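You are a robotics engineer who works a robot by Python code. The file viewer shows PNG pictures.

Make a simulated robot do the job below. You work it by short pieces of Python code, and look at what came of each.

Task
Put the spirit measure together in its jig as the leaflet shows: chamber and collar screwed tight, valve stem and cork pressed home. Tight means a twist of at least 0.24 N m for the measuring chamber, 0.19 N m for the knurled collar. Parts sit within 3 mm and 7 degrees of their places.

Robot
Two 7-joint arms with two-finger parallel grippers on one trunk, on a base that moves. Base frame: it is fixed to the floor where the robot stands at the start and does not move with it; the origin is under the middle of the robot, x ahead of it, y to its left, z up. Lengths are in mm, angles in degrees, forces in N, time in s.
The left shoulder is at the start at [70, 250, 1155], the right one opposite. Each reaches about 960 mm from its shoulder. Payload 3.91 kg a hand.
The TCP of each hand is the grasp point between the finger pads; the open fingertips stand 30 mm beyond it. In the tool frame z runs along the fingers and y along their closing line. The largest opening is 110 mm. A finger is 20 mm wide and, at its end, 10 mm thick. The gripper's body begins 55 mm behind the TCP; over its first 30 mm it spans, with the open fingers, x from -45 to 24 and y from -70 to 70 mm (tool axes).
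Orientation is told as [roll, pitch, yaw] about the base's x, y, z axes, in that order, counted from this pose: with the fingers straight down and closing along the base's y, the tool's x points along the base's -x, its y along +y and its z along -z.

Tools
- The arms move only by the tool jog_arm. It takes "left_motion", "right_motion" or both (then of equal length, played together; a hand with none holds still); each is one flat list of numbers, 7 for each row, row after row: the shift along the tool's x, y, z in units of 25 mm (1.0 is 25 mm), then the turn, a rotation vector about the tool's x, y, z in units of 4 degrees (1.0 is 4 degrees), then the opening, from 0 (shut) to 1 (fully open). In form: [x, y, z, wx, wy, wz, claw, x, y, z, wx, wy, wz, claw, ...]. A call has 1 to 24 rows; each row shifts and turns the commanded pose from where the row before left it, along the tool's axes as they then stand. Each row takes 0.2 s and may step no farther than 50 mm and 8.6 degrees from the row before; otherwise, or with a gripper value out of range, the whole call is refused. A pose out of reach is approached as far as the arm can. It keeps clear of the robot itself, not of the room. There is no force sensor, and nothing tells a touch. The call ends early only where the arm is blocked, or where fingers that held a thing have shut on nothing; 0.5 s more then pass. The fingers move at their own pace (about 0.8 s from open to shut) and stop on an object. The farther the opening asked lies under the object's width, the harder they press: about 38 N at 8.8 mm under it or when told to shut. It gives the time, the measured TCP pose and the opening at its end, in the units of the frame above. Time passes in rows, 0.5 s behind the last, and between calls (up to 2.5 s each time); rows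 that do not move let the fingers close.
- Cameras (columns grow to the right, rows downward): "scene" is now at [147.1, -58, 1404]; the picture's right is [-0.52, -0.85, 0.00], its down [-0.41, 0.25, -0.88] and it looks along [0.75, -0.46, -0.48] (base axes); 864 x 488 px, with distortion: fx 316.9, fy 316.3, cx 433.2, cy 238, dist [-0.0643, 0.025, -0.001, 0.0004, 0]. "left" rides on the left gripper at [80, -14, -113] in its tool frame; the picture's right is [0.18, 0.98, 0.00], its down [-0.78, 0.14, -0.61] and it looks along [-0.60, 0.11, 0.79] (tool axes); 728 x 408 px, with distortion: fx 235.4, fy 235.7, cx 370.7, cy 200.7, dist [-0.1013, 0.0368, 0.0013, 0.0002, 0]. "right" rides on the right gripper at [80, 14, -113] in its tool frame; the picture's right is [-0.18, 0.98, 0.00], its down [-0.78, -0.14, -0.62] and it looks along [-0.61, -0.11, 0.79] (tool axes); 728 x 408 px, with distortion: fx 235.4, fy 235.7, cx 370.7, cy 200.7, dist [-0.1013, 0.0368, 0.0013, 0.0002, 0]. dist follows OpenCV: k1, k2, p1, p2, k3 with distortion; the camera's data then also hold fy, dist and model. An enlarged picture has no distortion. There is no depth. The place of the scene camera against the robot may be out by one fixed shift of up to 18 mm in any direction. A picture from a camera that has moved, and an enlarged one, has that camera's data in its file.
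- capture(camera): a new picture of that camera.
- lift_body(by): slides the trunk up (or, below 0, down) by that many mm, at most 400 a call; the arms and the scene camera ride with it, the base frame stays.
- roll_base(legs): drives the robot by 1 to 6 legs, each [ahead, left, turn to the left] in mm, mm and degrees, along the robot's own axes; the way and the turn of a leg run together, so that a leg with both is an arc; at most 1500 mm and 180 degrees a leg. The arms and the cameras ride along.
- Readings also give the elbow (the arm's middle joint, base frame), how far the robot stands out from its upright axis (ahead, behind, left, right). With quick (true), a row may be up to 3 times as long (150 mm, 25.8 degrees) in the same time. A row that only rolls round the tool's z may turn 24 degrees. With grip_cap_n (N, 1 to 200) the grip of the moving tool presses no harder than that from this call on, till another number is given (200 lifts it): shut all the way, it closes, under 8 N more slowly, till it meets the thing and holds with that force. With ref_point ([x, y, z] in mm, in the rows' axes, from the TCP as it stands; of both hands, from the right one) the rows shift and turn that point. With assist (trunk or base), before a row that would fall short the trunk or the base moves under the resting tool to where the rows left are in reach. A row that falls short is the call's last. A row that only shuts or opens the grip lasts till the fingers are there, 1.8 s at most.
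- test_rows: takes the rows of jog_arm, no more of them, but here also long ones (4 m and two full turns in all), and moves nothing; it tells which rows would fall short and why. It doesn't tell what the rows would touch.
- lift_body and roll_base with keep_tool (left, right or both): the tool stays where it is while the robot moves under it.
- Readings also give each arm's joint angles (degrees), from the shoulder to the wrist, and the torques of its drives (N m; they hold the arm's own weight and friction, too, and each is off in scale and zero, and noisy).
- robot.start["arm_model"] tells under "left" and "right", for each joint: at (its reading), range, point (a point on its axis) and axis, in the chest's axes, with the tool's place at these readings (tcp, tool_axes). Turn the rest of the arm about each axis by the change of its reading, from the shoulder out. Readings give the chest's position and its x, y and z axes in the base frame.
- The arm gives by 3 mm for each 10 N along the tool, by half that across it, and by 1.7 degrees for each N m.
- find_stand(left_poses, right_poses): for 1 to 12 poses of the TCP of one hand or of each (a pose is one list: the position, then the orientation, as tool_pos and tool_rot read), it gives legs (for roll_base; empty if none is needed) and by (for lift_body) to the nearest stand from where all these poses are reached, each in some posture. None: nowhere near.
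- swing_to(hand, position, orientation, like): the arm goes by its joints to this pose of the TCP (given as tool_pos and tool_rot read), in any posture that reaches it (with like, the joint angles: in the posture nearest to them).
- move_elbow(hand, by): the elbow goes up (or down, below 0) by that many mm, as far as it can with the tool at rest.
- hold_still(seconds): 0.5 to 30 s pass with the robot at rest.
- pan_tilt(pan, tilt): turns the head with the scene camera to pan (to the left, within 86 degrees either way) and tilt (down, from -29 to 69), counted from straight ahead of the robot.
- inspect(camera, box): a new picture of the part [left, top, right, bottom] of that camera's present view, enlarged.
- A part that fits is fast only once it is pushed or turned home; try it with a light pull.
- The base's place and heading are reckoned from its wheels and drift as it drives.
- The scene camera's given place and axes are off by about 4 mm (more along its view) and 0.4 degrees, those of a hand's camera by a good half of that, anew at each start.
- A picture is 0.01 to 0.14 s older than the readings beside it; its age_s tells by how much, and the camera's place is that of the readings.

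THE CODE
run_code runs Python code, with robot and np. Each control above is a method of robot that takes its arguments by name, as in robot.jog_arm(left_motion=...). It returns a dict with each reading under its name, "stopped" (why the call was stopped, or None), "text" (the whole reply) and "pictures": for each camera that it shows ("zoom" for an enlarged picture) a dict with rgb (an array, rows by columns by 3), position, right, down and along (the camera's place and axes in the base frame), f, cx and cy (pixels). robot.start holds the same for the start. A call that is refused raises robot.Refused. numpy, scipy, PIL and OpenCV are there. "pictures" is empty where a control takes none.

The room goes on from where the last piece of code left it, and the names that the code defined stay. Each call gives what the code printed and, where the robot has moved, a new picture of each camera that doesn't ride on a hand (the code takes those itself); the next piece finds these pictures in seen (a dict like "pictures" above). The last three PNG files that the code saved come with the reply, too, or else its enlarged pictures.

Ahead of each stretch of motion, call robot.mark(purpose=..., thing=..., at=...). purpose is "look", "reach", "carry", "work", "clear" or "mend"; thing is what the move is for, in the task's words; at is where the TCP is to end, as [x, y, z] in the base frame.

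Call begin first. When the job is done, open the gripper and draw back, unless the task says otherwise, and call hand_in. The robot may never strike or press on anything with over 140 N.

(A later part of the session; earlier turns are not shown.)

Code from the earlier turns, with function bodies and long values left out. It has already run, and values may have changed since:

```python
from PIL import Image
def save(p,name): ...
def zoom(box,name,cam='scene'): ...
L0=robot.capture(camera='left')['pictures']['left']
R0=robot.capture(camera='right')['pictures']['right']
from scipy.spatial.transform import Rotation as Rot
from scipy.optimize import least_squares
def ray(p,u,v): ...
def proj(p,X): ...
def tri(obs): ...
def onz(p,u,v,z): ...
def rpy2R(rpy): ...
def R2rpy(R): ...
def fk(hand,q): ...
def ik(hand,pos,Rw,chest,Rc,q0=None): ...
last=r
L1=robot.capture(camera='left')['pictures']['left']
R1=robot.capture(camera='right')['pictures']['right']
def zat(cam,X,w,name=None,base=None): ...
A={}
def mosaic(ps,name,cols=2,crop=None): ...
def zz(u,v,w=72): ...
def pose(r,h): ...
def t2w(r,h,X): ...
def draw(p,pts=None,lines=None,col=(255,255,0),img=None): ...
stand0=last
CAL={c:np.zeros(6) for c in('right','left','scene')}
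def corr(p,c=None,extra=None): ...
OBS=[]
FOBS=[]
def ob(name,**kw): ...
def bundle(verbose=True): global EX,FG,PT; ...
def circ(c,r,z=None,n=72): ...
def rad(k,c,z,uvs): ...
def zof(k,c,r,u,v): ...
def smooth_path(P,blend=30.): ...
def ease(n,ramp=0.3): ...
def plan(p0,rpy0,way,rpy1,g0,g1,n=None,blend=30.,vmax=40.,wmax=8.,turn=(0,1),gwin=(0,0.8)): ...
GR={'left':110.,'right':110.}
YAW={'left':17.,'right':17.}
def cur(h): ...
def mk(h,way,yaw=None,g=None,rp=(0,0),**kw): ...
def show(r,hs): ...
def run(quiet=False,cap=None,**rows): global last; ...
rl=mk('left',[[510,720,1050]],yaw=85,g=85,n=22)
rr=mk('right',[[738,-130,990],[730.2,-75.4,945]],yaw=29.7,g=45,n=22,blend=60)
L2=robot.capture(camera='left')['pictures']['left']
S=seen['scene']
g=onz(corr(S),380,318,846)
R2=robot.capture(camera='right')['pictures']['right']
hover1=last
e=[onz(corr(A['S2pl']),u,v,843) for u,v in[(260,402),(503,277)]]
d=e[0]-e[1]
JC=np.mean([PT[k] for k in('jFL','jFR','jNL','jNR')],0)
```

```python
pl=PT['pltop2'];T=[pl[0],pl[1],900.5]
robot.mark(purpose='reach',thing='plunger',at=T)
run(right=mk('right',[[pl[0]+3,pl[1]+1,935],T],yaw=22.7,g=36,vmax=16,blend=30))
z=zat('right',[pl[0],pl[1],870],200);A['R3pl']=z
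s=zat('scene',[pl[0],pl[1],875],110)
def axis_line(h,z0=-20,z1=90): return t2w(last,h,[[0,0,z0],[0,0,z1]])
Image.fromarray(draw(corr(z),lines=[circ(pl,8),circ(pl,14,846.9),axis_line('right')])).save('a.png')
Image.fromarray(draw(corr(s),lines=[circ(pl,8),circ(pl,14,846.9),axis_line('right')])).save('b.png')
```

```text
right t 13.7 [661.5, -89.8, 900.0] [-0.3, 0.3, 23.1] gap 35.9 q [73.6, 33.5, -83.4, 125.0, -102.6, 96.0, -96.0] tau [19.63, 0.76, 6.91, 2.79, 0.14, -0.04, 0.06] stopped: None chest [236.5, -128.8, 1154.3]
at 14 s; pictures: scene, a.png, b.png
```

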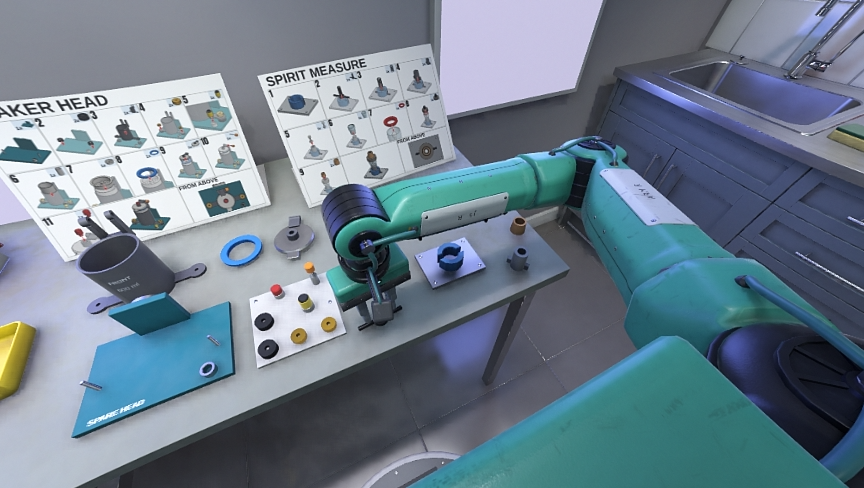

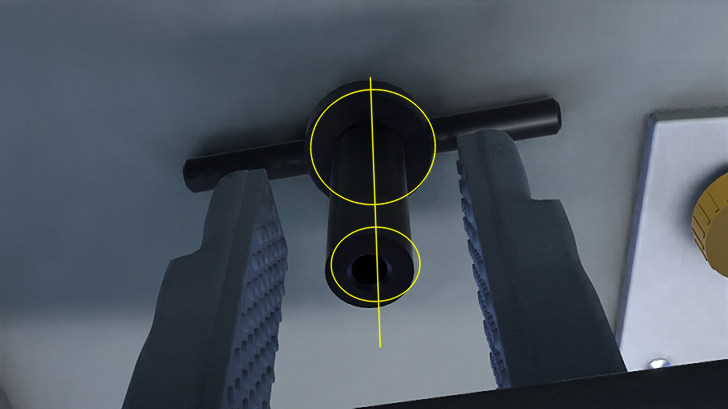

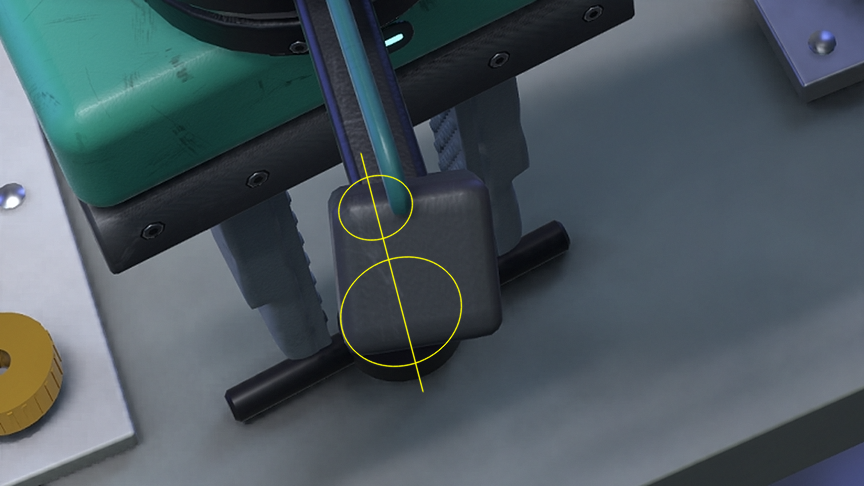

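```python
def grip(h,to=None,g=0,cap=None,pre=None):
    p,e=cur(h);rows=[]
    if to is not None: rows=list(plan(p,e,[to],[0,0,YAW[h]],GR[h],GR[h] if pre is None else pre,n=2))
    rows.append([0,0,0,0,0,0,g/110])
    return run(**{h:np.array(rows)},cap=cap)
X=onz(corr(z),369.5,269,pl[2]);print(X)
YAW['right']=22.7
grip('right',[X[0]-0.5,X[1],900.5],pre=26)
z=zat('right',[pl[0],pl[1],870],200,'a.png')
```

```text
[664.75 -90.34 894.05]
right t 14.8 [665.6, -91.0, 901.3] [0.5, 0.0, 22.5] gap 14.9 q [73.4, 34.3, -83.0, 125.1, -102.9, 95.2, -96.3] tau [18.41, 1.21, 6.38, 2.33, 0.2, 0.13, 0.03] stopped: None chest [236.3, -128.8, 1154.4]
at 15 s; pictures: scene, a.png
```

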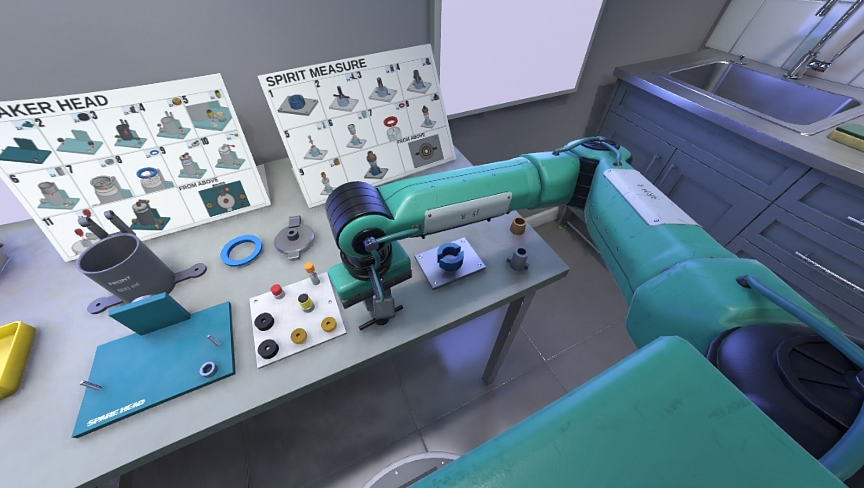

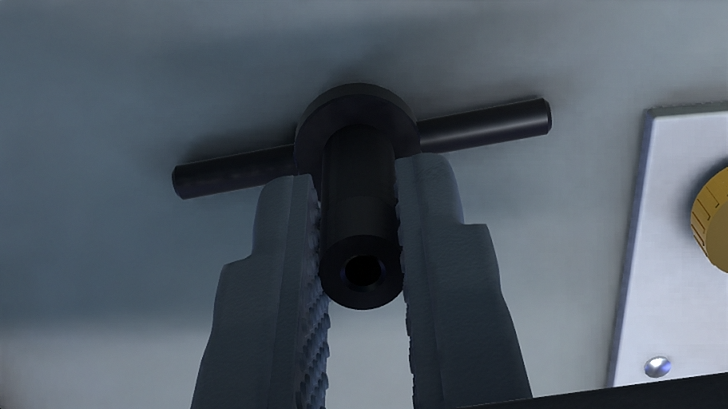

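```python
def toolcam(z,r,h=None):
    h=h or z['cam'];p,R=pose(r,h);q=corr(z)
    q['position']=R.T@(q['position']-p)
    for k in('right','down','along'): q[k]=R.T@q[k]
    return q
A['R4pl']=z
tc=toolcam(z,last);print(tc['position'],tc['along'],tc['right'])
print(toolcam(A['R2pl'],hover1)['position'],toolcam(A['Rjig'],stand0)['position'])
print('top in tool',onz(tc,362,271.5,6.5),'world',onz(corr(z),362,271.5,894))
print('ws',onz(corr(z),657.5,367,846),onz(corr(A['R3pl']),659,369,846),PT['ws'])
print('corner',onz(corr(z),651,110,845),onz(corr(A['R3pl']),655,114,845),onz(corr(A['R2pl2']),673,205,845))
for i in range(2):
    r=robot.capture(camera='right');print(r['pictures']['right']['position'],list(r.keys()))
```

```text
[  81.16   10.75 -117.04] [-0.61 -0.11  0.78] [-0.18  0.98 -0.  ]
[  82.62   12.45 -117.4 ] [  80.67   12.   -116.95]
top in tool [ 1.01 -0.96  6.5 ] world [665.52 -92.09 894.  ]
ws [709.63   1.62 846.  ] [710.25   2.25 846.  ] [708.61   2.41 846.04]
corner [642.59 -31.17 845.  ] [642.53 -30.38 845.  ] [642.92 -29.19 845.  ]
[ 586.2 -110.6 1015.7] ['stopped', 'text', 'taken', 'pictures']
[ 586.2 -110.6 1015.7] ['stopped', 'text', 'taken', 'pictures']
at 15 s; pictures: none, as the robot has not moved
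```

```python
EST={'right':np.array([665.5,-90.7,900.55,0.28,-0.12,22.5]),'left':np.array([509.6,720.05,1049.9,-0.15,0,85.])}
LOG=[]
def cur(h): return EST[h][:3].copy(),EST[h][3:].copy()
def advance(h,rows):
    p,e=cur(h);R=rpy2R(e);y=e[2]
    for w in rows:
        p=p+R@w[:3]*25;R=R@Rot.from_rotvec(w[3:6]*4,degrees=True).as_matrix();y-=w[5]*4
    e=R2rpy(R);e[2]+=360*round((y-e[2])/360);EST[h]=np.r_[p,e]
def run(quiet=False,cap=None,gain=0.25,**rows):
    global last
    N=len(next(iter(rows.values())))
    for i in range(0,N,24):
        kw={h+'_motion':[float(x) for x in np.array(R)[i:i+24].ravel()] for h,R in rows.items()}
        if cap: kw['grip_cap_n']=cap
        last=robot.jog_arm(**kw)
        for h,R in rows.items():
            R=np.array(R,float)[i:i+24];GR[h]=R[-1,6]*110;advance(h,R)
        if last['stopped']: print('STOPPED',last['stopped']);break
    for h in rows:
        m=np.r_[last[h+'_tool_pos'],last[h+'_tool_rot']];d=m-EST[h];d[5]=(d[5]+180)%360-180
        LOG.append((h,EST[h].copy(),d.copy(),last))
        if not quiet: print(h,'t',last['clock'],'cmd',EST[h],'read-cmd',d,'gap',last[h+'_finger_gap'],'\n   q',last[h+'_joint angles'],'tau',last[h+'_joint torques'])
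        YAW[h]=EST[h][5]
        EST[h]=EST[h]+(1 if last['stopped'] else gain)*d
    return last
for h,prs in(('right',[(R0,robot.start),(R1,stand0),(R2,hover1),(A['R4pl'],last)]),('left',[(L0,robot.start),(L1,stand0),(L2,hover1)])):
    for p,r in prs:
        t,R=pose(r,h);print(h,R.T@(p['position']-t),np.round(R.T@p['right'],4).tolist(),np.round(R.T@p['along'],4).tolist())
T=[JC[0],JC[1],939]
robot.mark(purpose='carry',thing='plunger',at=[JC[0],JC[1],908.5])
run(right=mk('right',[[665.5,-90.7,958],[JC[0],JC[1],958],T],yaw=16.8,vmax=28,blend=[45,19]))
A['R5']=zat('right',[JC[0],JC[1],860],260,'a.png');A['R5z']=zat('right',[JC[0],JC[1],876],130,'b.png');r5=last
A['S5']=zat('scene',[JC[0],JC[1],876],110,'c.png')
```

```text
right [  81.29   14.2  -112.39] [-0.1779, 0.984, 0.0018] [-0.6074, -0.1112, 0.7866]
right [  80.37   14.53 -114.19] [-0.1781, 0.984, 0.0009] [-0.6067, -0.1106, 0.7872]
right [  82.32   14.98 -114.64] [-0.1784, 0.9839, 0.0005] [-0.6053, -0.1101, 0.7885]
right [  80.86   13.27 -114.29] [-0.1779, 0.9841, -0.0012] [-0.6083, -0.109, 0.7861]
left [  79.3   -15.2  -112.93] [0.179, 0.9839, -0.0003] [-0.6051, 0.1102, 0.7885]
left [  78.77  -13.69 -113.89] [0.1796, 0.9838, 0.0005] [-0.6058, 0.1103, 0.7879]
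left [  79.67  -13.59 -114.13] [0.1787, 0.984, -0.0019] [-0.6041, 0.1113, 0.7891]
right t 17.5 cmd [ 770.63 -236.18  939.      0.      0.     16.8 ] read-cmd [-0.23 -1.52  0.6   0.   -0.1   0.1 ] gap 14.9 
   q [75.6, 57.6, -76.9, 121.7, -96.3, 94.6, -117.0] tau [16.94, 3.22, 6.98, 1.81, 0.03, -0.1, 0.1]
at 17 s; pictures: scene, a.png, b.png, c.png
```

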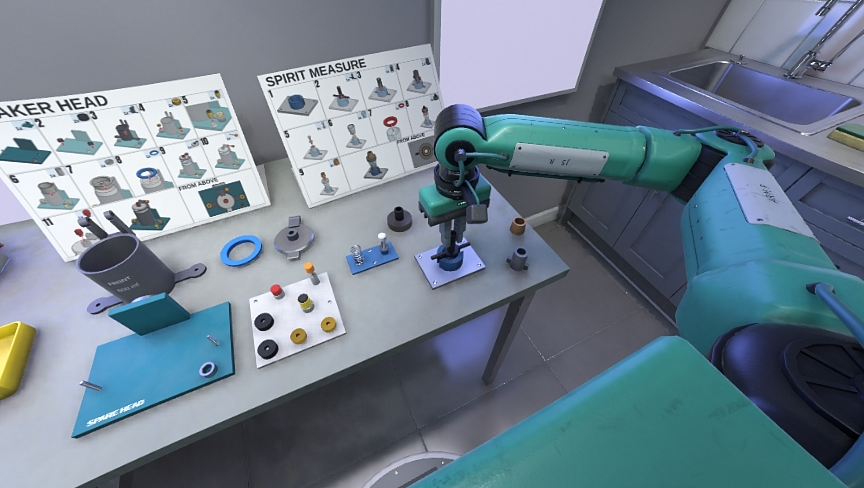

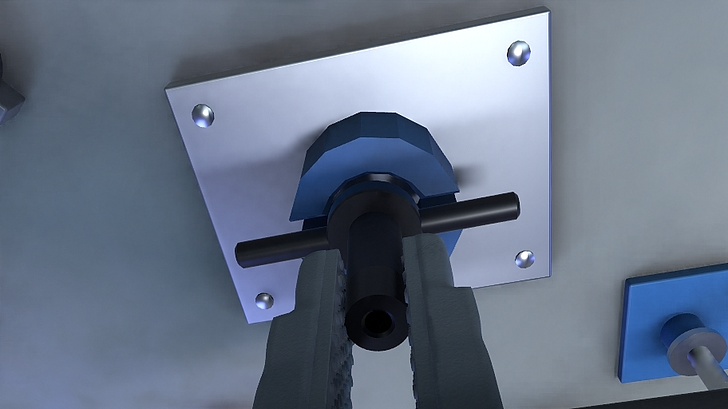

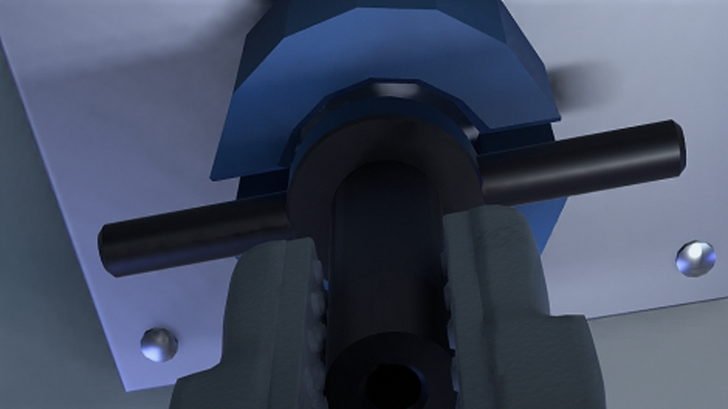

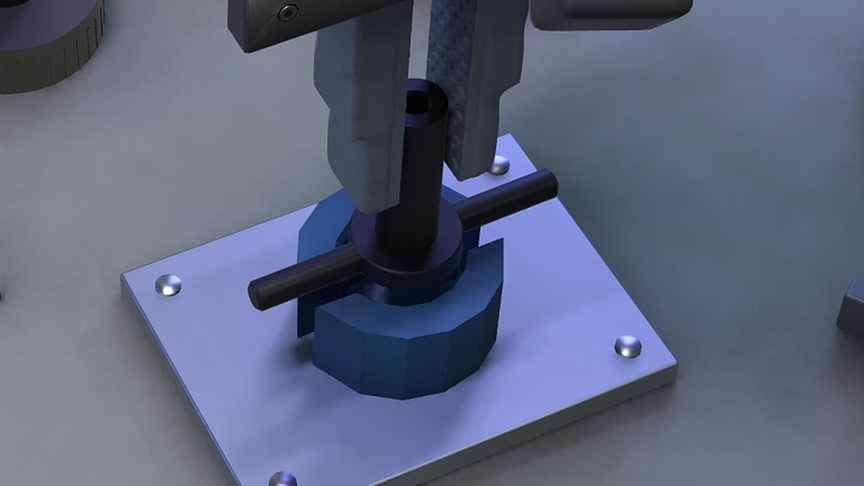

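```python
ob('jNR',R5=(203,116),S5=(628,347));ob('jNL',R5=(518.5,53));ob('jFL',R5=(525,259),R5z=(696,259),S5=(168.5,285));ob('jFR',R5=(264.5,301),R5z=(159,344.5))
ob('cFR',R5=(248,324),R5z=(126,392),S5=(510,133));ob('cFL',R5=(550,276),S5=(121,274));ob('jtR',R5z=(210,180),S5=(504,237));ob('jtL',R5z=(561.5,119),S5=(315,308))
bundle(False)
JC=np.mean([PT[k] for k in('jFL','jFR','jNL','jNR')],0);print('JC',JC)
def locate(obs,sp=0.8,sr=0.12):
    """obs: (picture,name,u,v) from one camera at one pose -> extra correction"""
    def f(x):
        return np.r_[np.concatenate([(proj(corr(p,None,x),PT[n])[0]-[u,v])/0.6 for p,n,u,v in obs]),x[:3]/sp,x[3:]/sr]
    s=least_squares(f,np.zeros(6),loss='soft_l1',f_scale=2.);print('locate',s.x,'res',np.round(s.fun[:-6]*.6,1));return s.x
def from_obs(*ks): return [(A[k],n,u,v) for k,n,u,v in OBS if k in ks]
xr=locate(from_obs('R5','R5z'));xs=locate(from_obs('S5'))
cr,crz,cs=corr(A['R5'],None,xr),corr(A['R5z'],None,xr),corr(A['S5'],None,xs)
a=tri([(crz,681,149),(cs,256,295)]);b=tri([(crz,104,250),(cs,552,183)]);t=tri([(cr,377,322),(cs,416,103)])
print(a,b,t,(a[0]+b[0])/2-JC);d=a[0]-b[0];print(np.degrees(np.arctan2(d[1],d[0]))-90)
for c,uv in((crz,[(681,149),(104,250)]),(cs,[(256,295),(552,183)])):
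    e=[onz(c,u,v,881.6) for u,v in uv];d=e[0]-e[1];print((e[0]+e[1])/2-JC,np.degrees(np.arctan2(d[1],d[0]))-90)
print(onz(cr,377,322,932.6)-JC,onz(cs,416,103,932.6)-JC)
d=PT['jFL']+PT['jNL']-PT['jFR']-PT['jNR'];JY=np.degrees(np.arctan2(d[1],d[0]))-90;print(JY)
```

```text
cost 35.39667471597352 g [-0.28  0.93  0.1 ]
right [-2.76  1.57 -2.31 -0.22  0.19  0.12] [0.34 0.59 0.78 0.15 0.1  0.06]
left [-1.16 -3.31 -1.09  0.32  0.11 -0.08] [0.41 0.59 0.8  0.14 0.12 0.08]
scene [10.85 -1.08 11.48 -0.06 -0.26 -0.47] [1.24 1.3  0.65 0.14 0.12 0.06]
bF [822.51 -73.32 845.88] [0.7  0.41 1.19]
bN [790.09 -83.18 845.9 ] [0.64 0.37 1.15]
bodytop [ 743.77 -372.4   884.35] [0.63 0.43 1.22]
cFL [ 795.93 -165.67  846.56] [0.59 0.35 1.09]
cFR [ 831.05 -279.69  845.65] [0.65 0.38 1.09]
coltop [ 900.85 -143.8   884.29] [1.02 0.49 1.38]
corktop [ 842.03 -406.45  865.84] [1.08 0.6  1.57]
jFL [ 789.64 -177.59  847.39] [0.56 0.33 1.05]
jFR [ 819.08 -273.27  846.66] [0.61 0.37 1.07]
jNL [ 722.68 -198.04  847.41] [0.51 0.33 1.03]
jNR [ 752.03 -293.75  846.76] [0.56 0.35 1.06]
jtL [ 757.25 -211.83  872.53] [0.5  0.32 1.  ]
jtR [ 772.73 -262.97  872.66] [0.52 0.33 1.01]
pltop [729.67 -74.98 893.94] [0.53 0.37 1.04]
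pltop2 [663.65 -89.22 893.97] [0.45 0.35 1.24]
sttop [ 814.7  -105.02  898.48] [0.61 0.38 1.07]
ws [708.52   2.93 846.04] [0.57 0.44 1.16]
JC [ 770.86 -235.66  847.05]
locate [-1.    0.18 -0.89 -0.06 -0.09 -0.03] res [-0.2  0.1  0.1  0.6 -0.2  0.2 -0.5 -0.  -0.  -0.   0.1  0.6  0.4 -0.4 -0.1 -0.3  0.6  0.2 -0.6  0.   0.6 -0.6]
locate [ 0.11 -0.17  0.7  -0.03 -0.04  0.01] res [-0.1  0.3 -0.2  0.2 -0.1  0.2  0.2  0.  -1.  -0.1  1.8 -0.7]
(array([ 756.07, -196.15,  882.05]), [0.09, 0.09]) (array([ 782.1 , -277.49,  880.63]), [0.17, 0.17]) (array([ 768.58, -236.56,  932.01]), [0.18, 0.18]) [-1.77 -1.16 34.29]
17.748183711191217
[-1.94 -1.06 34.55] 17.17202414155885
[-2.01 -0.99 34.55] 17.213496471882237
[-2.84 -1.05 85.55] [-2.61 -0.69 85.55]
17.075192527446916
at 17 s; pictures: none, as the robot has not moved
```

```python
p,_=cur('right');q=p+[2.0,1.05,0]
robot.mark(purpose='carry',thing='plunger',at=(q+[0,0,-31.2]).tolist())
run(right=mk('right',[q+[0,0,-1.5],q+[0,0,-31.2]],vmax=6,blend=1.5))
A['R6']=zat('right',[JC[0],JC[1],860],300,'a.png');r6=last
A['S6']=zat('scene',[JC[0],JC[1],860],120,'b.png')
```

```text
right t 19.0 cmd [ 772.57 -235.51  907.95    0.      0.     16.8 ] read-cmd [-0.07 -0.09  1.65  0.1   0.1   0.  ] gap 14.9 
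   q [72.8, 57.2, -78.4, 120.7, -99.4, 92.1, -117.6] tau [16.54, 4.43, 7.1, 1.42, -0.29, -0.28, 0.01]
at 19 s; pictures: scene, a.png, b.png
```

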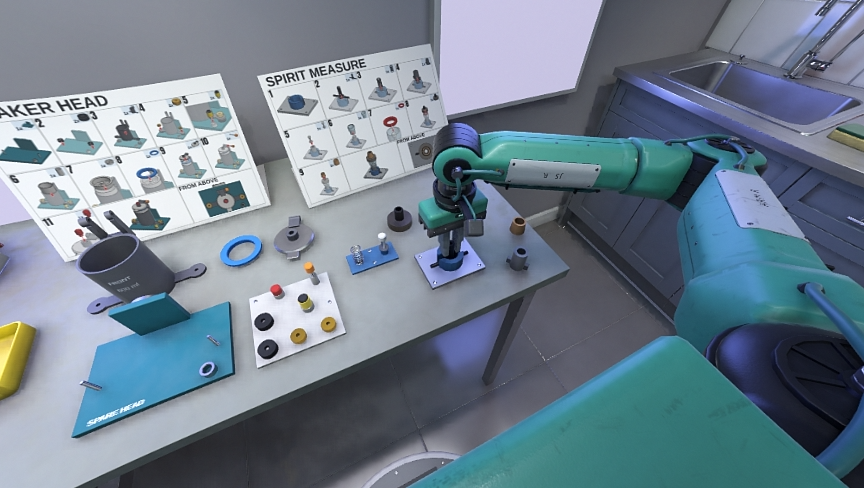

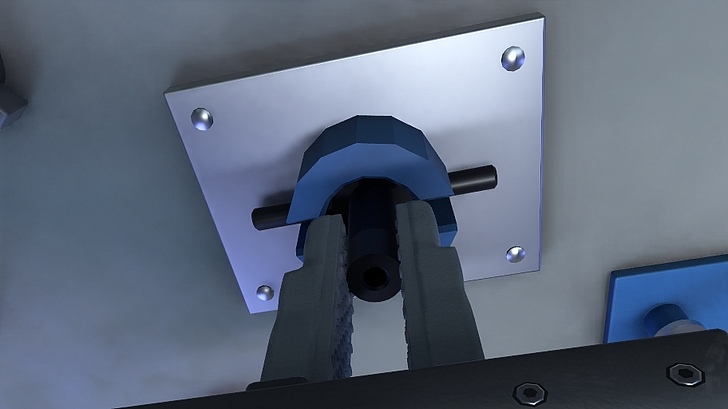

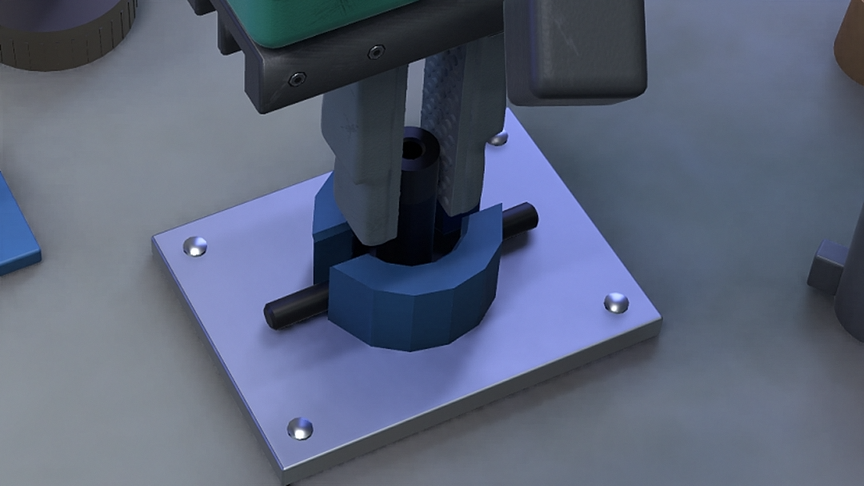

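```python
ob('jNR',R6=(202,119),S6=(616,303));ob('jNL',R6=(513,58),S6=(300.5,429));ob('jFL',R6=(515.5,254.5),S6=(195.5,246));ob('jFR',R6=(265,293))
ob('cFR',R6=(249,315));ob('cFL',R6=(538.5,270));ob('jtR',R6=(285.5,223));ob('jtL',R6=(454,195))
xr=locate(from_obs('R6'));xs=locate(from_obs('S6'))
print(tri([(corr(A['R6'],None,xr),374.5,278),(corr(A['S6'],None,xs),413,149)]))
sp=tri([(corr(A['Sst']),293,128),(corr(A['Rst']),413,327),(corr(A['Lst']),442,271),(corr(A['R2st']),465.5,270)]);print(sp);sp=sp[0]
p,_=cur('right')
robot.mark(purpose='clear',thing='plunger',at=(p+[0,0,40]).tolist())
run(right=np.array([[0,0,0,0,0,0,38/110]]),quiet=True)
T=[sp[0]+0.5,sp[1],897.5]
robot.mark(purpose='reach',thing='spring',at=T)
run(right=mk('right',[[p[0],p[1],955],[T[0],T[1],955],T],vmax=28,blend=[24,26]))
A['R7']=zat('right',[sp[0],sp[1],865],200);A['S7']=zat('scene',[sp[0],sp[1]-20,865],120);r7=last
Image.fromarray(draw(corr(A['R7']),lines=[axis_line('right')])).save('a.png');save(A['S7'],'b.png')
```

```text
locate [-0.25 -0.63  0.97  0.06 -0.01 -0.02] res [-0.7  0.3 -0.5  0.9 -0.5 -0.  -0.4  0.   0.6 -1.4  0.9  0.1  0.1 -0.   0.8 -0.5]
locate [-0.13 -0.04 -0.1  -0.02 -0.02  0.  ] res [ 0.3  0.1 -0.1 -0.3 -0.1  0.3]
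(array([ 770.24, -235.55,  903.13]), [0.19, 0.19])
(array([798.84, -51.85, 884.39]), [0.27, 0.62, 0.69, 0.36])
right t 22.6 cmd [799.34 -51.85 897.5    0.     0.    16.8 ] read-cmd [ 0.86  0.15  0.   -0.2  -0.3   0.1 ] gap 38.0 
   q [76.0, 29.7, -82.0, 101.4, -102.3, 93.2, -109.5] tau [22.67, 1.56, 7.66, 2.93, 0.04, -0.04, 0.08]
at 23 s; pictures: scene, a.png, b.png
```

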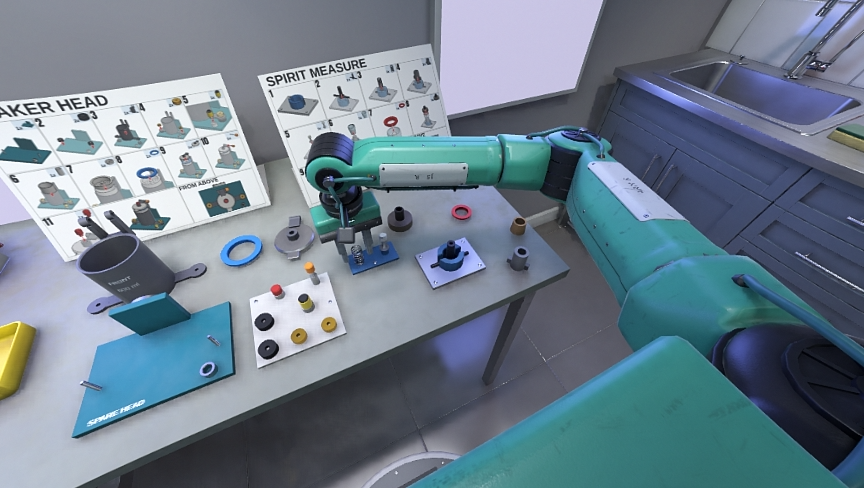

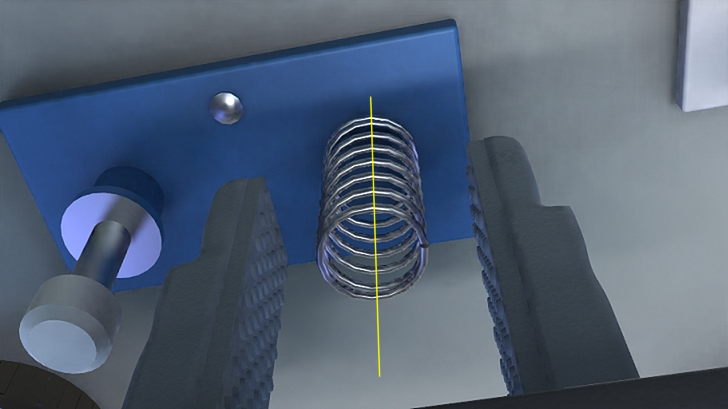

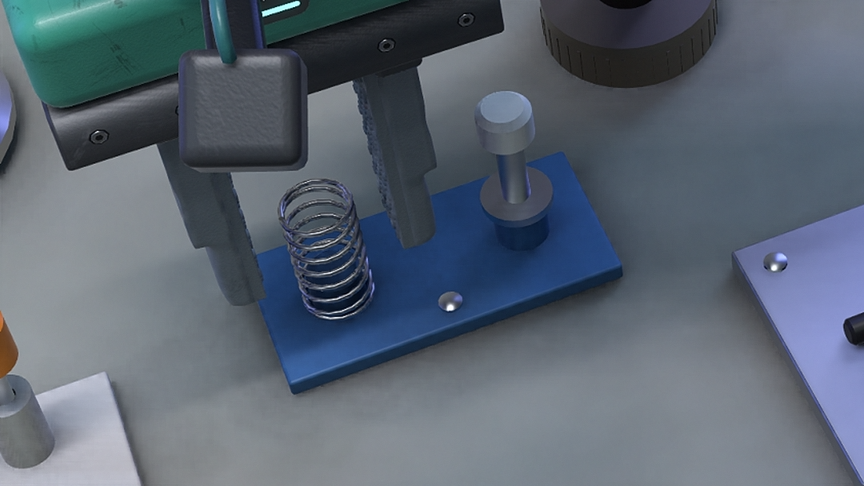

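```python
def mount(h):
    s=1 if h=='right' else -1
    r=np.array([-0.1785*s,0.9839,0]);r/=np.linalg.norm(r);a=np.array([-0.606,-0.110*s,0.788]);a-=r*(a@r);a/=np.linalg.norm(a)
    return dict(position=np.array([80.2,14.3*s,-113.5]),right=r,down=np.cross(a,r),along=a)
TC={}
def tcam(z,c=None):
    q=dict(z);q.update(mount(z['cam']));return corr(q,TC[z['cam']] if c is None else c)
for h in('right','left'):
    def f(c): return np.r_[np.concatenate([(proj(tcam(A[k],c),[sx*(10+FG[0]),sy*(55+FG[1]),30+FG[2]])[0]-[u,v])/2 for k,hh,r,sx,sy,u,v in FOBS if A[k]['cam']==h]),(c-CAL[h])/np.array([1,1,1,.1,.1,.1])]
    s=least_squares(f,CAL[h]);TC[h]=s.x;print(h,s.x,s.fun)
print('spring in tool',onz(tcam(A['R7']),372,252,13.3),onz(tcam(A['R7']),370,165,52))
print('plunger was',onz(tcam(A['R4pl']),362,271.5,6.7),onz(tcam(A['R5']),377,322,6.7),onz(tcam(A['R6']),374.5,278,6.7))
A['S7j']=zat('scene',[JC[0],JC[1],865],110,'a.png')
A['R7j']=zat('right',[JC[0],JC[1],865],200,'b.png')
A['R7s']=zat('right',PT['sttop']-[0,0,25],130,'c.png')
```

```text
right [-2.66  1.99 -3.06 -0.23  0.2   0.09] [-0.05  0.29 -0.28  0.11  0.15  0.5   0.17 -0.85  0.09  0.42 -0.74 -0.06  0.03 -0.29]
left [-0.82 -1.97 -0.64  0.27  0.13 -0.17] [ 0.47 -0.37 -0.39  1.54 -0.29 -0.68  0.25 -0.2   0.34  1.34  0.45 -0.44  0.17 -0.95]
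spring in tool [-0.65 -0.42 13.3 ] [-2.28 -0.6  52.  ]
plunger was [ 0.83 -0.01  6.7 ] [ 0.89 -0.14  6.7 ] [ 0.56 -0.08  6.7 ]
at 23 s; pictures: a.png, b.png, c.png
```

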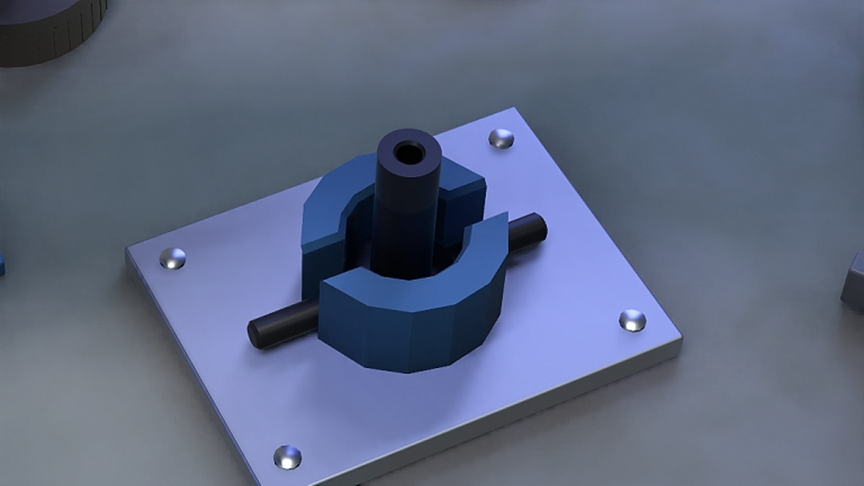

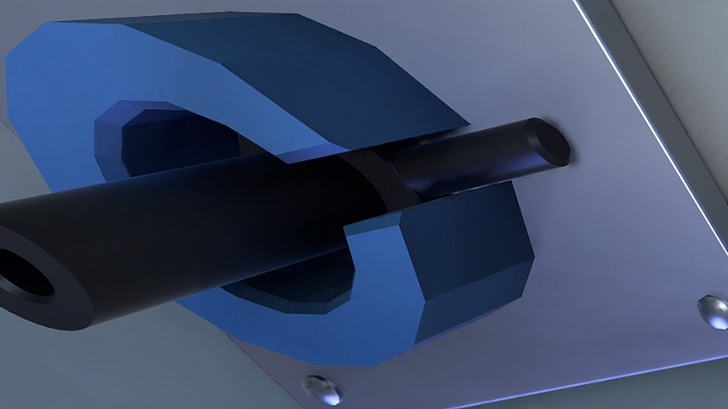

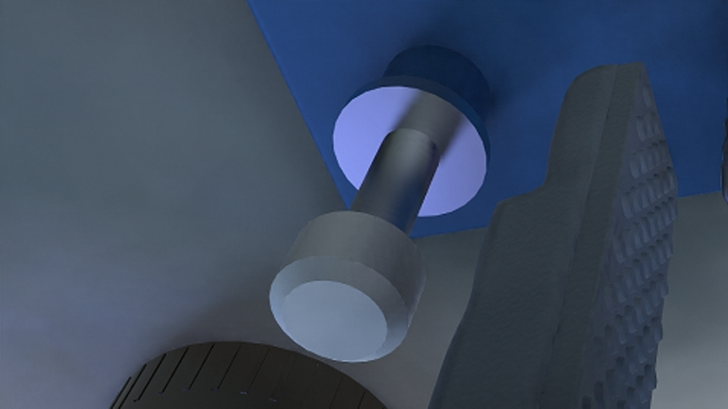

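```python
A['R7j2']=zat('right',[JC[0],JC[1],880],260,'c.png')
robot.mark(purpose='reach',thing='spring',at=cur('right')[0].tolist())
grip('right',cap=15)
A['R8']=zat('right',[sp[0],sp[1],865],200)
print('gap',last['right_finger_gap'])
if 16<last['right_finger_gap']<23:
    p,_=cur('right');T=[JC[0]-0.3,JC[1]+0.2,p[2]+61]
    robot.mark(purpose='carry',thing='spring',at=[JC[0],JC[1],907])
    run(right=mk('right',[[p[0],p[1],975],[T[0],T[1],975],T],vmax=28,blend=[25,16]))
    A['R9']=zat('right',[JC[0],JC[1],875],260,'a.png');A['S9']=zat('scene',[JC[0],JC[1],880],120,'b.png');r9=last
```

```text
right t 24.3 cmd [799.55 -51.82 897.5   -0.05  -0.07  16.83] read-cmd [-0.35  1.12  0.3  -0.15 -0.03  0.07] gap 20.3 
   q [76.1, 29.6, -81.9, 101.1, -101.9, 93.3, -109.7] tau [23.06, 0.43, 7.38, 2.46, 0.23, 0.09, 0.03]
gap 20.3
right t 27.2 cmd [ 770.56 -235.46  958.58    0.      0.     16.83] read-cmd [-0.16 -0.14 -0.18 -0.2  -0.1   0.07] gap 20.3 
   q [76.8, 57.3, -75.2, 121.9, -94.3, 96.9, -116.5] tau [17.2, 2.89, 6.94, 1.72, 0.07, 0.01, 0.07]
at 27 s; pictures: scene, c.png, a.png, b.png
```

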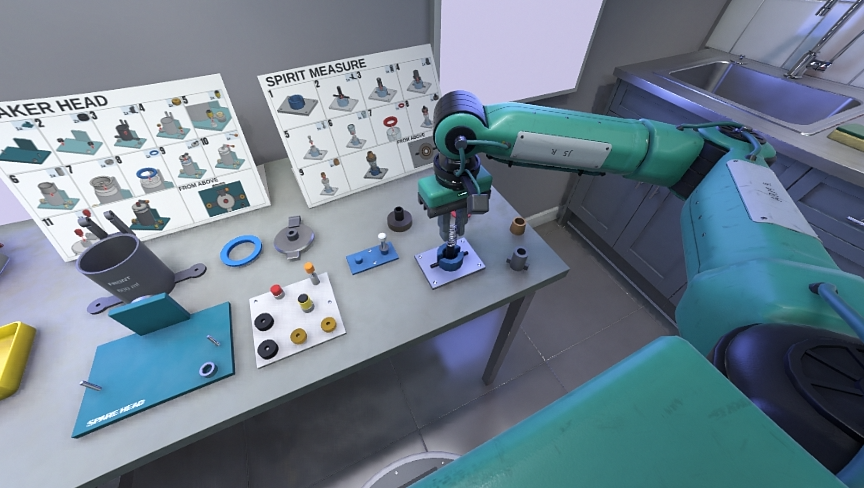

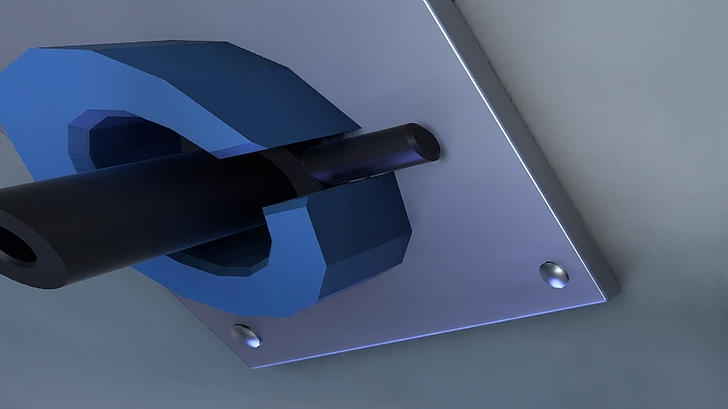

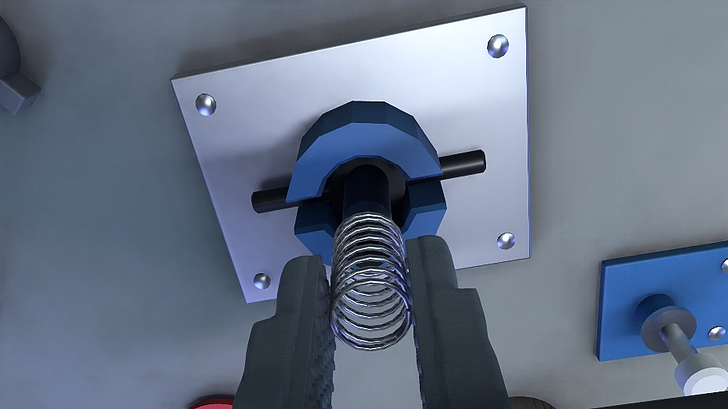

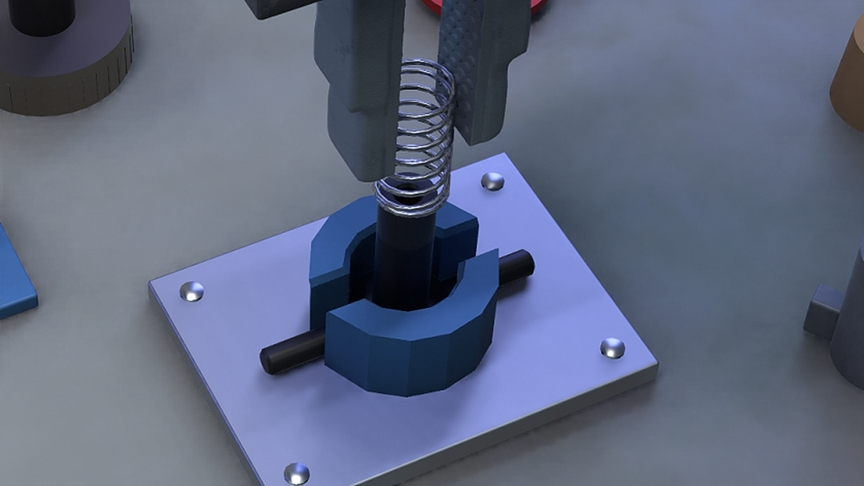

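```python
ob('jNR',R9=(206,104),S9=(612.5,348.5),S7j=(632.5,321));ob('jNL',R9=(498,46),S9=(296.5,474),S7j=(287.5,457));ob('jFL',R9=(506.5,241),S9=(192,291.5),S7j=(173,258.5),R7j2=(554,275));ob('jFR',R9=(262,281),S9=(493,181.5),S7j=(501.5,138.5),R7j2=(246,336),R7j=(323,390))
ob('cFR',R9=(247,303),R7j2=(252,368));ob('cFL',R9=(529,257),R7j2=(606,300));ob('jtR',R9=(285.5,202));ob('jtL',R9=(443,174),R7j=(286,163))
xr=locate(from_obs('R9'));xs=locate(from_obs('S9'));x7=locate(from_obs('R7j','R7j2'));xs7=locate(from_obs('S7j'))
PL=tri([(corr(A['R7j'],None,x7),16,272),(corr(A['S7j'],None,xs7),409,153)]);print('plunger top',PL);PL=PL[0]
print(onz(corr(A['S7j'],None,xs7),409,153,901.5))
zr=zat('right',[JC[0],JC[1],915],110);zs=zat('scene',[JC[0],JC[1],915],60)
Image.fromarray(draw(corr(zr,None,xr),lines=[circ(PL,8)],col=(255,0,0),img=draw(corr(zr,None,xr),lines=[circ(PL,10,906.8),circ(PL,10,945)]))).save('a.png')
Image.fromarray(draw(corr(zs,None,xs),lines=[circ(PL,8)],col=(255,0,0),img=draw(corr(zs,None,xs),lines=[circ(PL,10,906.8),circ(PL,10,945)]))).save('b.png')
save(A['R8'],'c.png')
```

```text
locate [ 0.74 -0.31  0.87 -0.05  0.05  0.01] res [-0.   0.9 -0.4  0.6 -0.7 -0.1 -0.  -0.1 -0.3 -0.2  1.1  0.3  0.1 -0.7  0.6 -0.8]
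locate [ 0.05 -0.04  0.16 -0.01 -0.04 -0.03] res [ 0.   0.   0.3 -0.1 -0.1 -0.  -0.3  0.1]
locate [ 1.08 -6.92  0.6  -1.85 -0.38  0.02] res [ -2.6   0.   -0.4   0.3  -1.3   0.7   0.9   0.4  -0.1   0.6  32.6 -13.7]
locate [-0.01  0.13  0.1  -0.   -0.04 -0.04] res [-0.2 -0.2  0.2  0.4  0.1 -0.3 -0.1  0.1]
plunger top (array([ 770.59, -235.25,  900.21]), [1.4, 1.4])
[ 771.31 -235.41  901.5 ]
at 27 s; pictures: a.png, b.png, c.png
```

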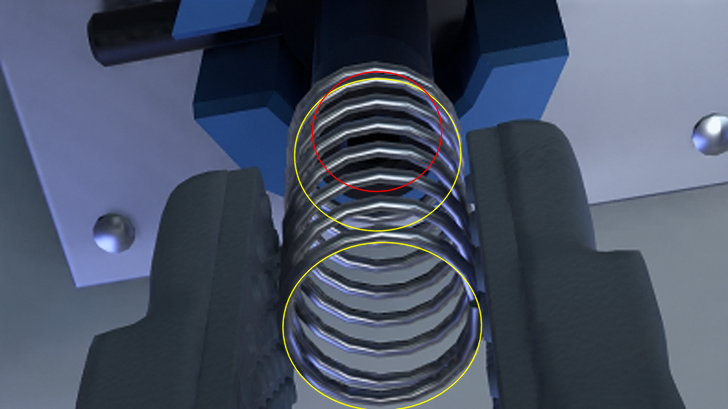

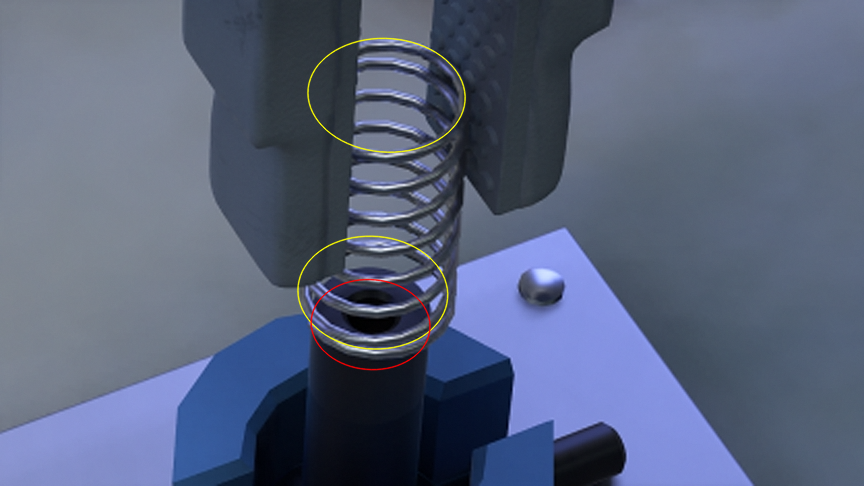

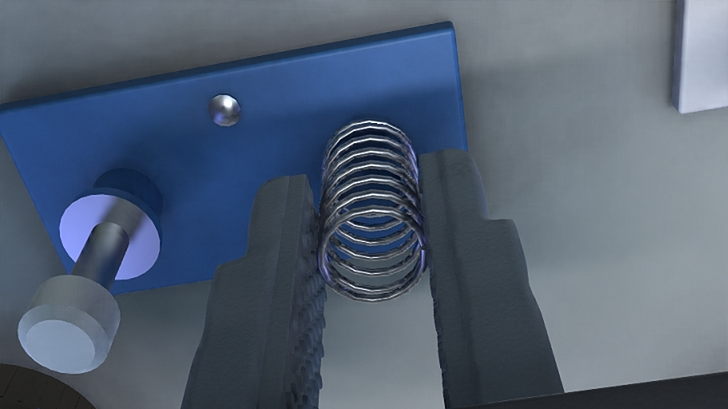

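```python
OBS[:]=[o for o in OBS if o[0] not in('R7j','R7j2')]
print(tri([(corr(zr,None,xr),373,143),(corr(zs,None,xs),379,298)]),onz(corr(zr,None,xr),373,143,906.8),onz(corr(zs,None,xs),379,298,906.8),onz(corr(zs,None,xs),371,312,901.5))
p,_=cur('right');q=p+[1.5,0.55,0]
run(right=mk('right',[q+[0,0,-1.5],q+[0,0,-51.3]],vmax=8,blend=1.5))
A['R10']=zat('right',[JC[0],JC[1],860],300,'a.png');r10=last
A['S10']=zat('scene',[JC[0],JC[1],860],120,'b.png')
A['S10b']=zat('scene',[744,-373,860],70,'c.png')
```

```text
(array([ 768.64, -235.89,  907.46]), [0.16, 0.16]) [ 768.84 -235.97  906.8 ] [ 769.33 -235.92  906.8 ] [ 771.53 -235.49  901.5 ]
right t 29.3 cmd [ 772.02 -234.95  907.23    0.      0.     16.82] read-cmd [-0.42  0.15 -0.33 -0.1  -0.1   0.07] gap 20.3 
   q [72.0, 57.0, -77.8, 120.8, -100.1, 92.4, -117.5] tau [16.4, 3.88, 6.81, 2.13, 0.08, -0.11, 0.03]
at 29 s; pictures: scene, a.png, b.png, c.png
```

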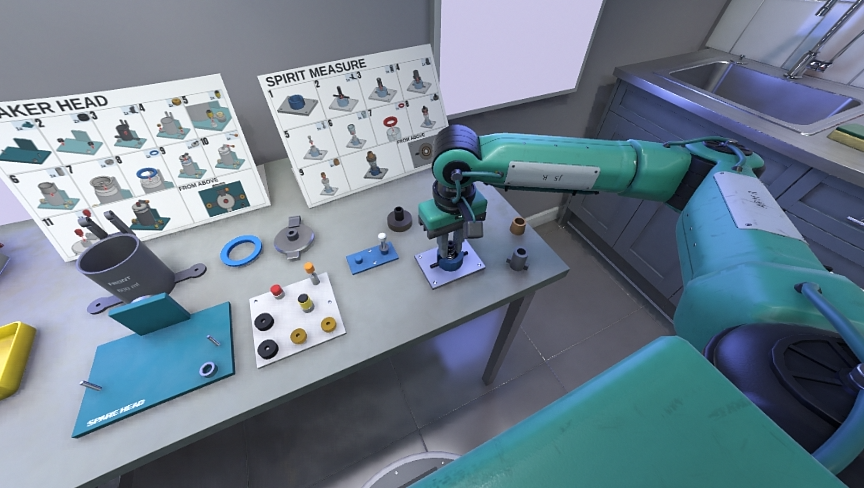

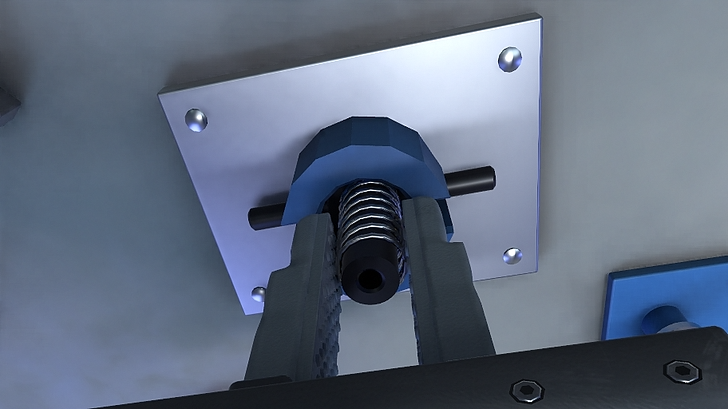

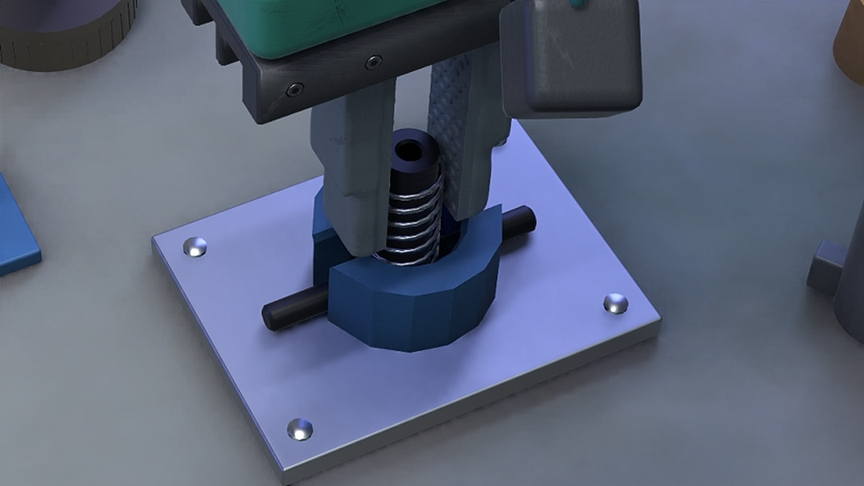

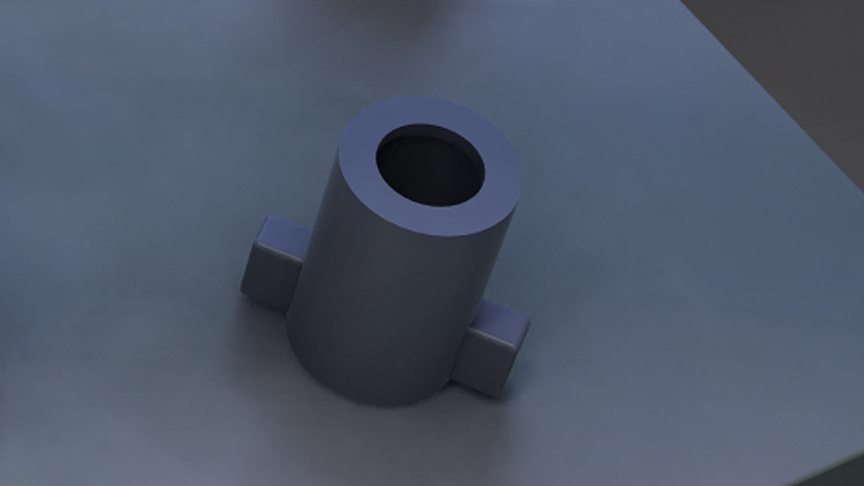

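```python
cs,cr=corr(A['Sbody2']),corr(A['Rbody2'])
tb=[tri([(cs,*a),(cr,*b)]) for a,b in[((253,244),(466,264)),((268,215),(441,294)),((519,348),(301,86)),((531,317),(277,121))]];print(tb)
d=tb[0][0]+tb[1][0]-tb[2][0]-tb[3][0];BY=np.degrees(np.arctan2(d[1],d[0]))-90;print(BY,np.mean([t[0] for t in tb],0))
bd=PT['bodytop']
assert -60<BY<-10
p,_=cur('right')
robot.mark(purpose='clear',thing='spring',at=(p+[0,0,40]).tolist())
run(right=np.array([[0,0,0,0,0,0,48/110]]),quiet=True)
T=[bd[0]+0.3,bd[1]+0.3,892.5]
robot.mark(purpose='reach',thing='valve body',at=T)
run(right=mk('right',[[p[0],p[1],955],[T[0],T[1],948],T],yaw=BY,vmax=28,blend=[22,24],turn=(0.13,0.85)),cap=200)
A['R11']=zat('right',[bd[0],bd[1],865],200);A['S11']=zat('scene',[JC[0],JC[1],865],110,'b.png');r11=last
AX=np.array([[0,0,-20],[0,0,90.]])
Image.fromarray(draw(tcam(A['R11']),lines=[AX,circ([0,0,8],14.6)])).save('a.png')
A['R11j']=zat('right',[JC[0],JC[1],875],160,'c.png')
```

```text
[(array([ 754.64, -352.35,  854.02]), [0.12, 0.12]), (array([ 760.84, -356.81,  853.51]), [0.12, 0.12]), (array([ 726.79, -388.52,  854.87]), [0.03, 0.03]), (array([ 733.15, -392.86,  854.24]), [0.24, 0.24])]
-37.558360651860205 [ 743.86 -372.63  854.16]
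right t 32.7 cmd [ 744.07 -372.1   892.5     0.      0.    -37.56] read-cmd [ 0.63 -1.4  -1.    0.    0.1  -0.04] gap 48.2 
   q [66.1, 79.7, -76.7, 127.6, -99.5, 84.4, -77.7] tau [10.69, 9.1, 6.57, 2.35, 0.04, -0.11, 0.07]
at 33 s; pictures: scene, b.png, a.png, c.png
```

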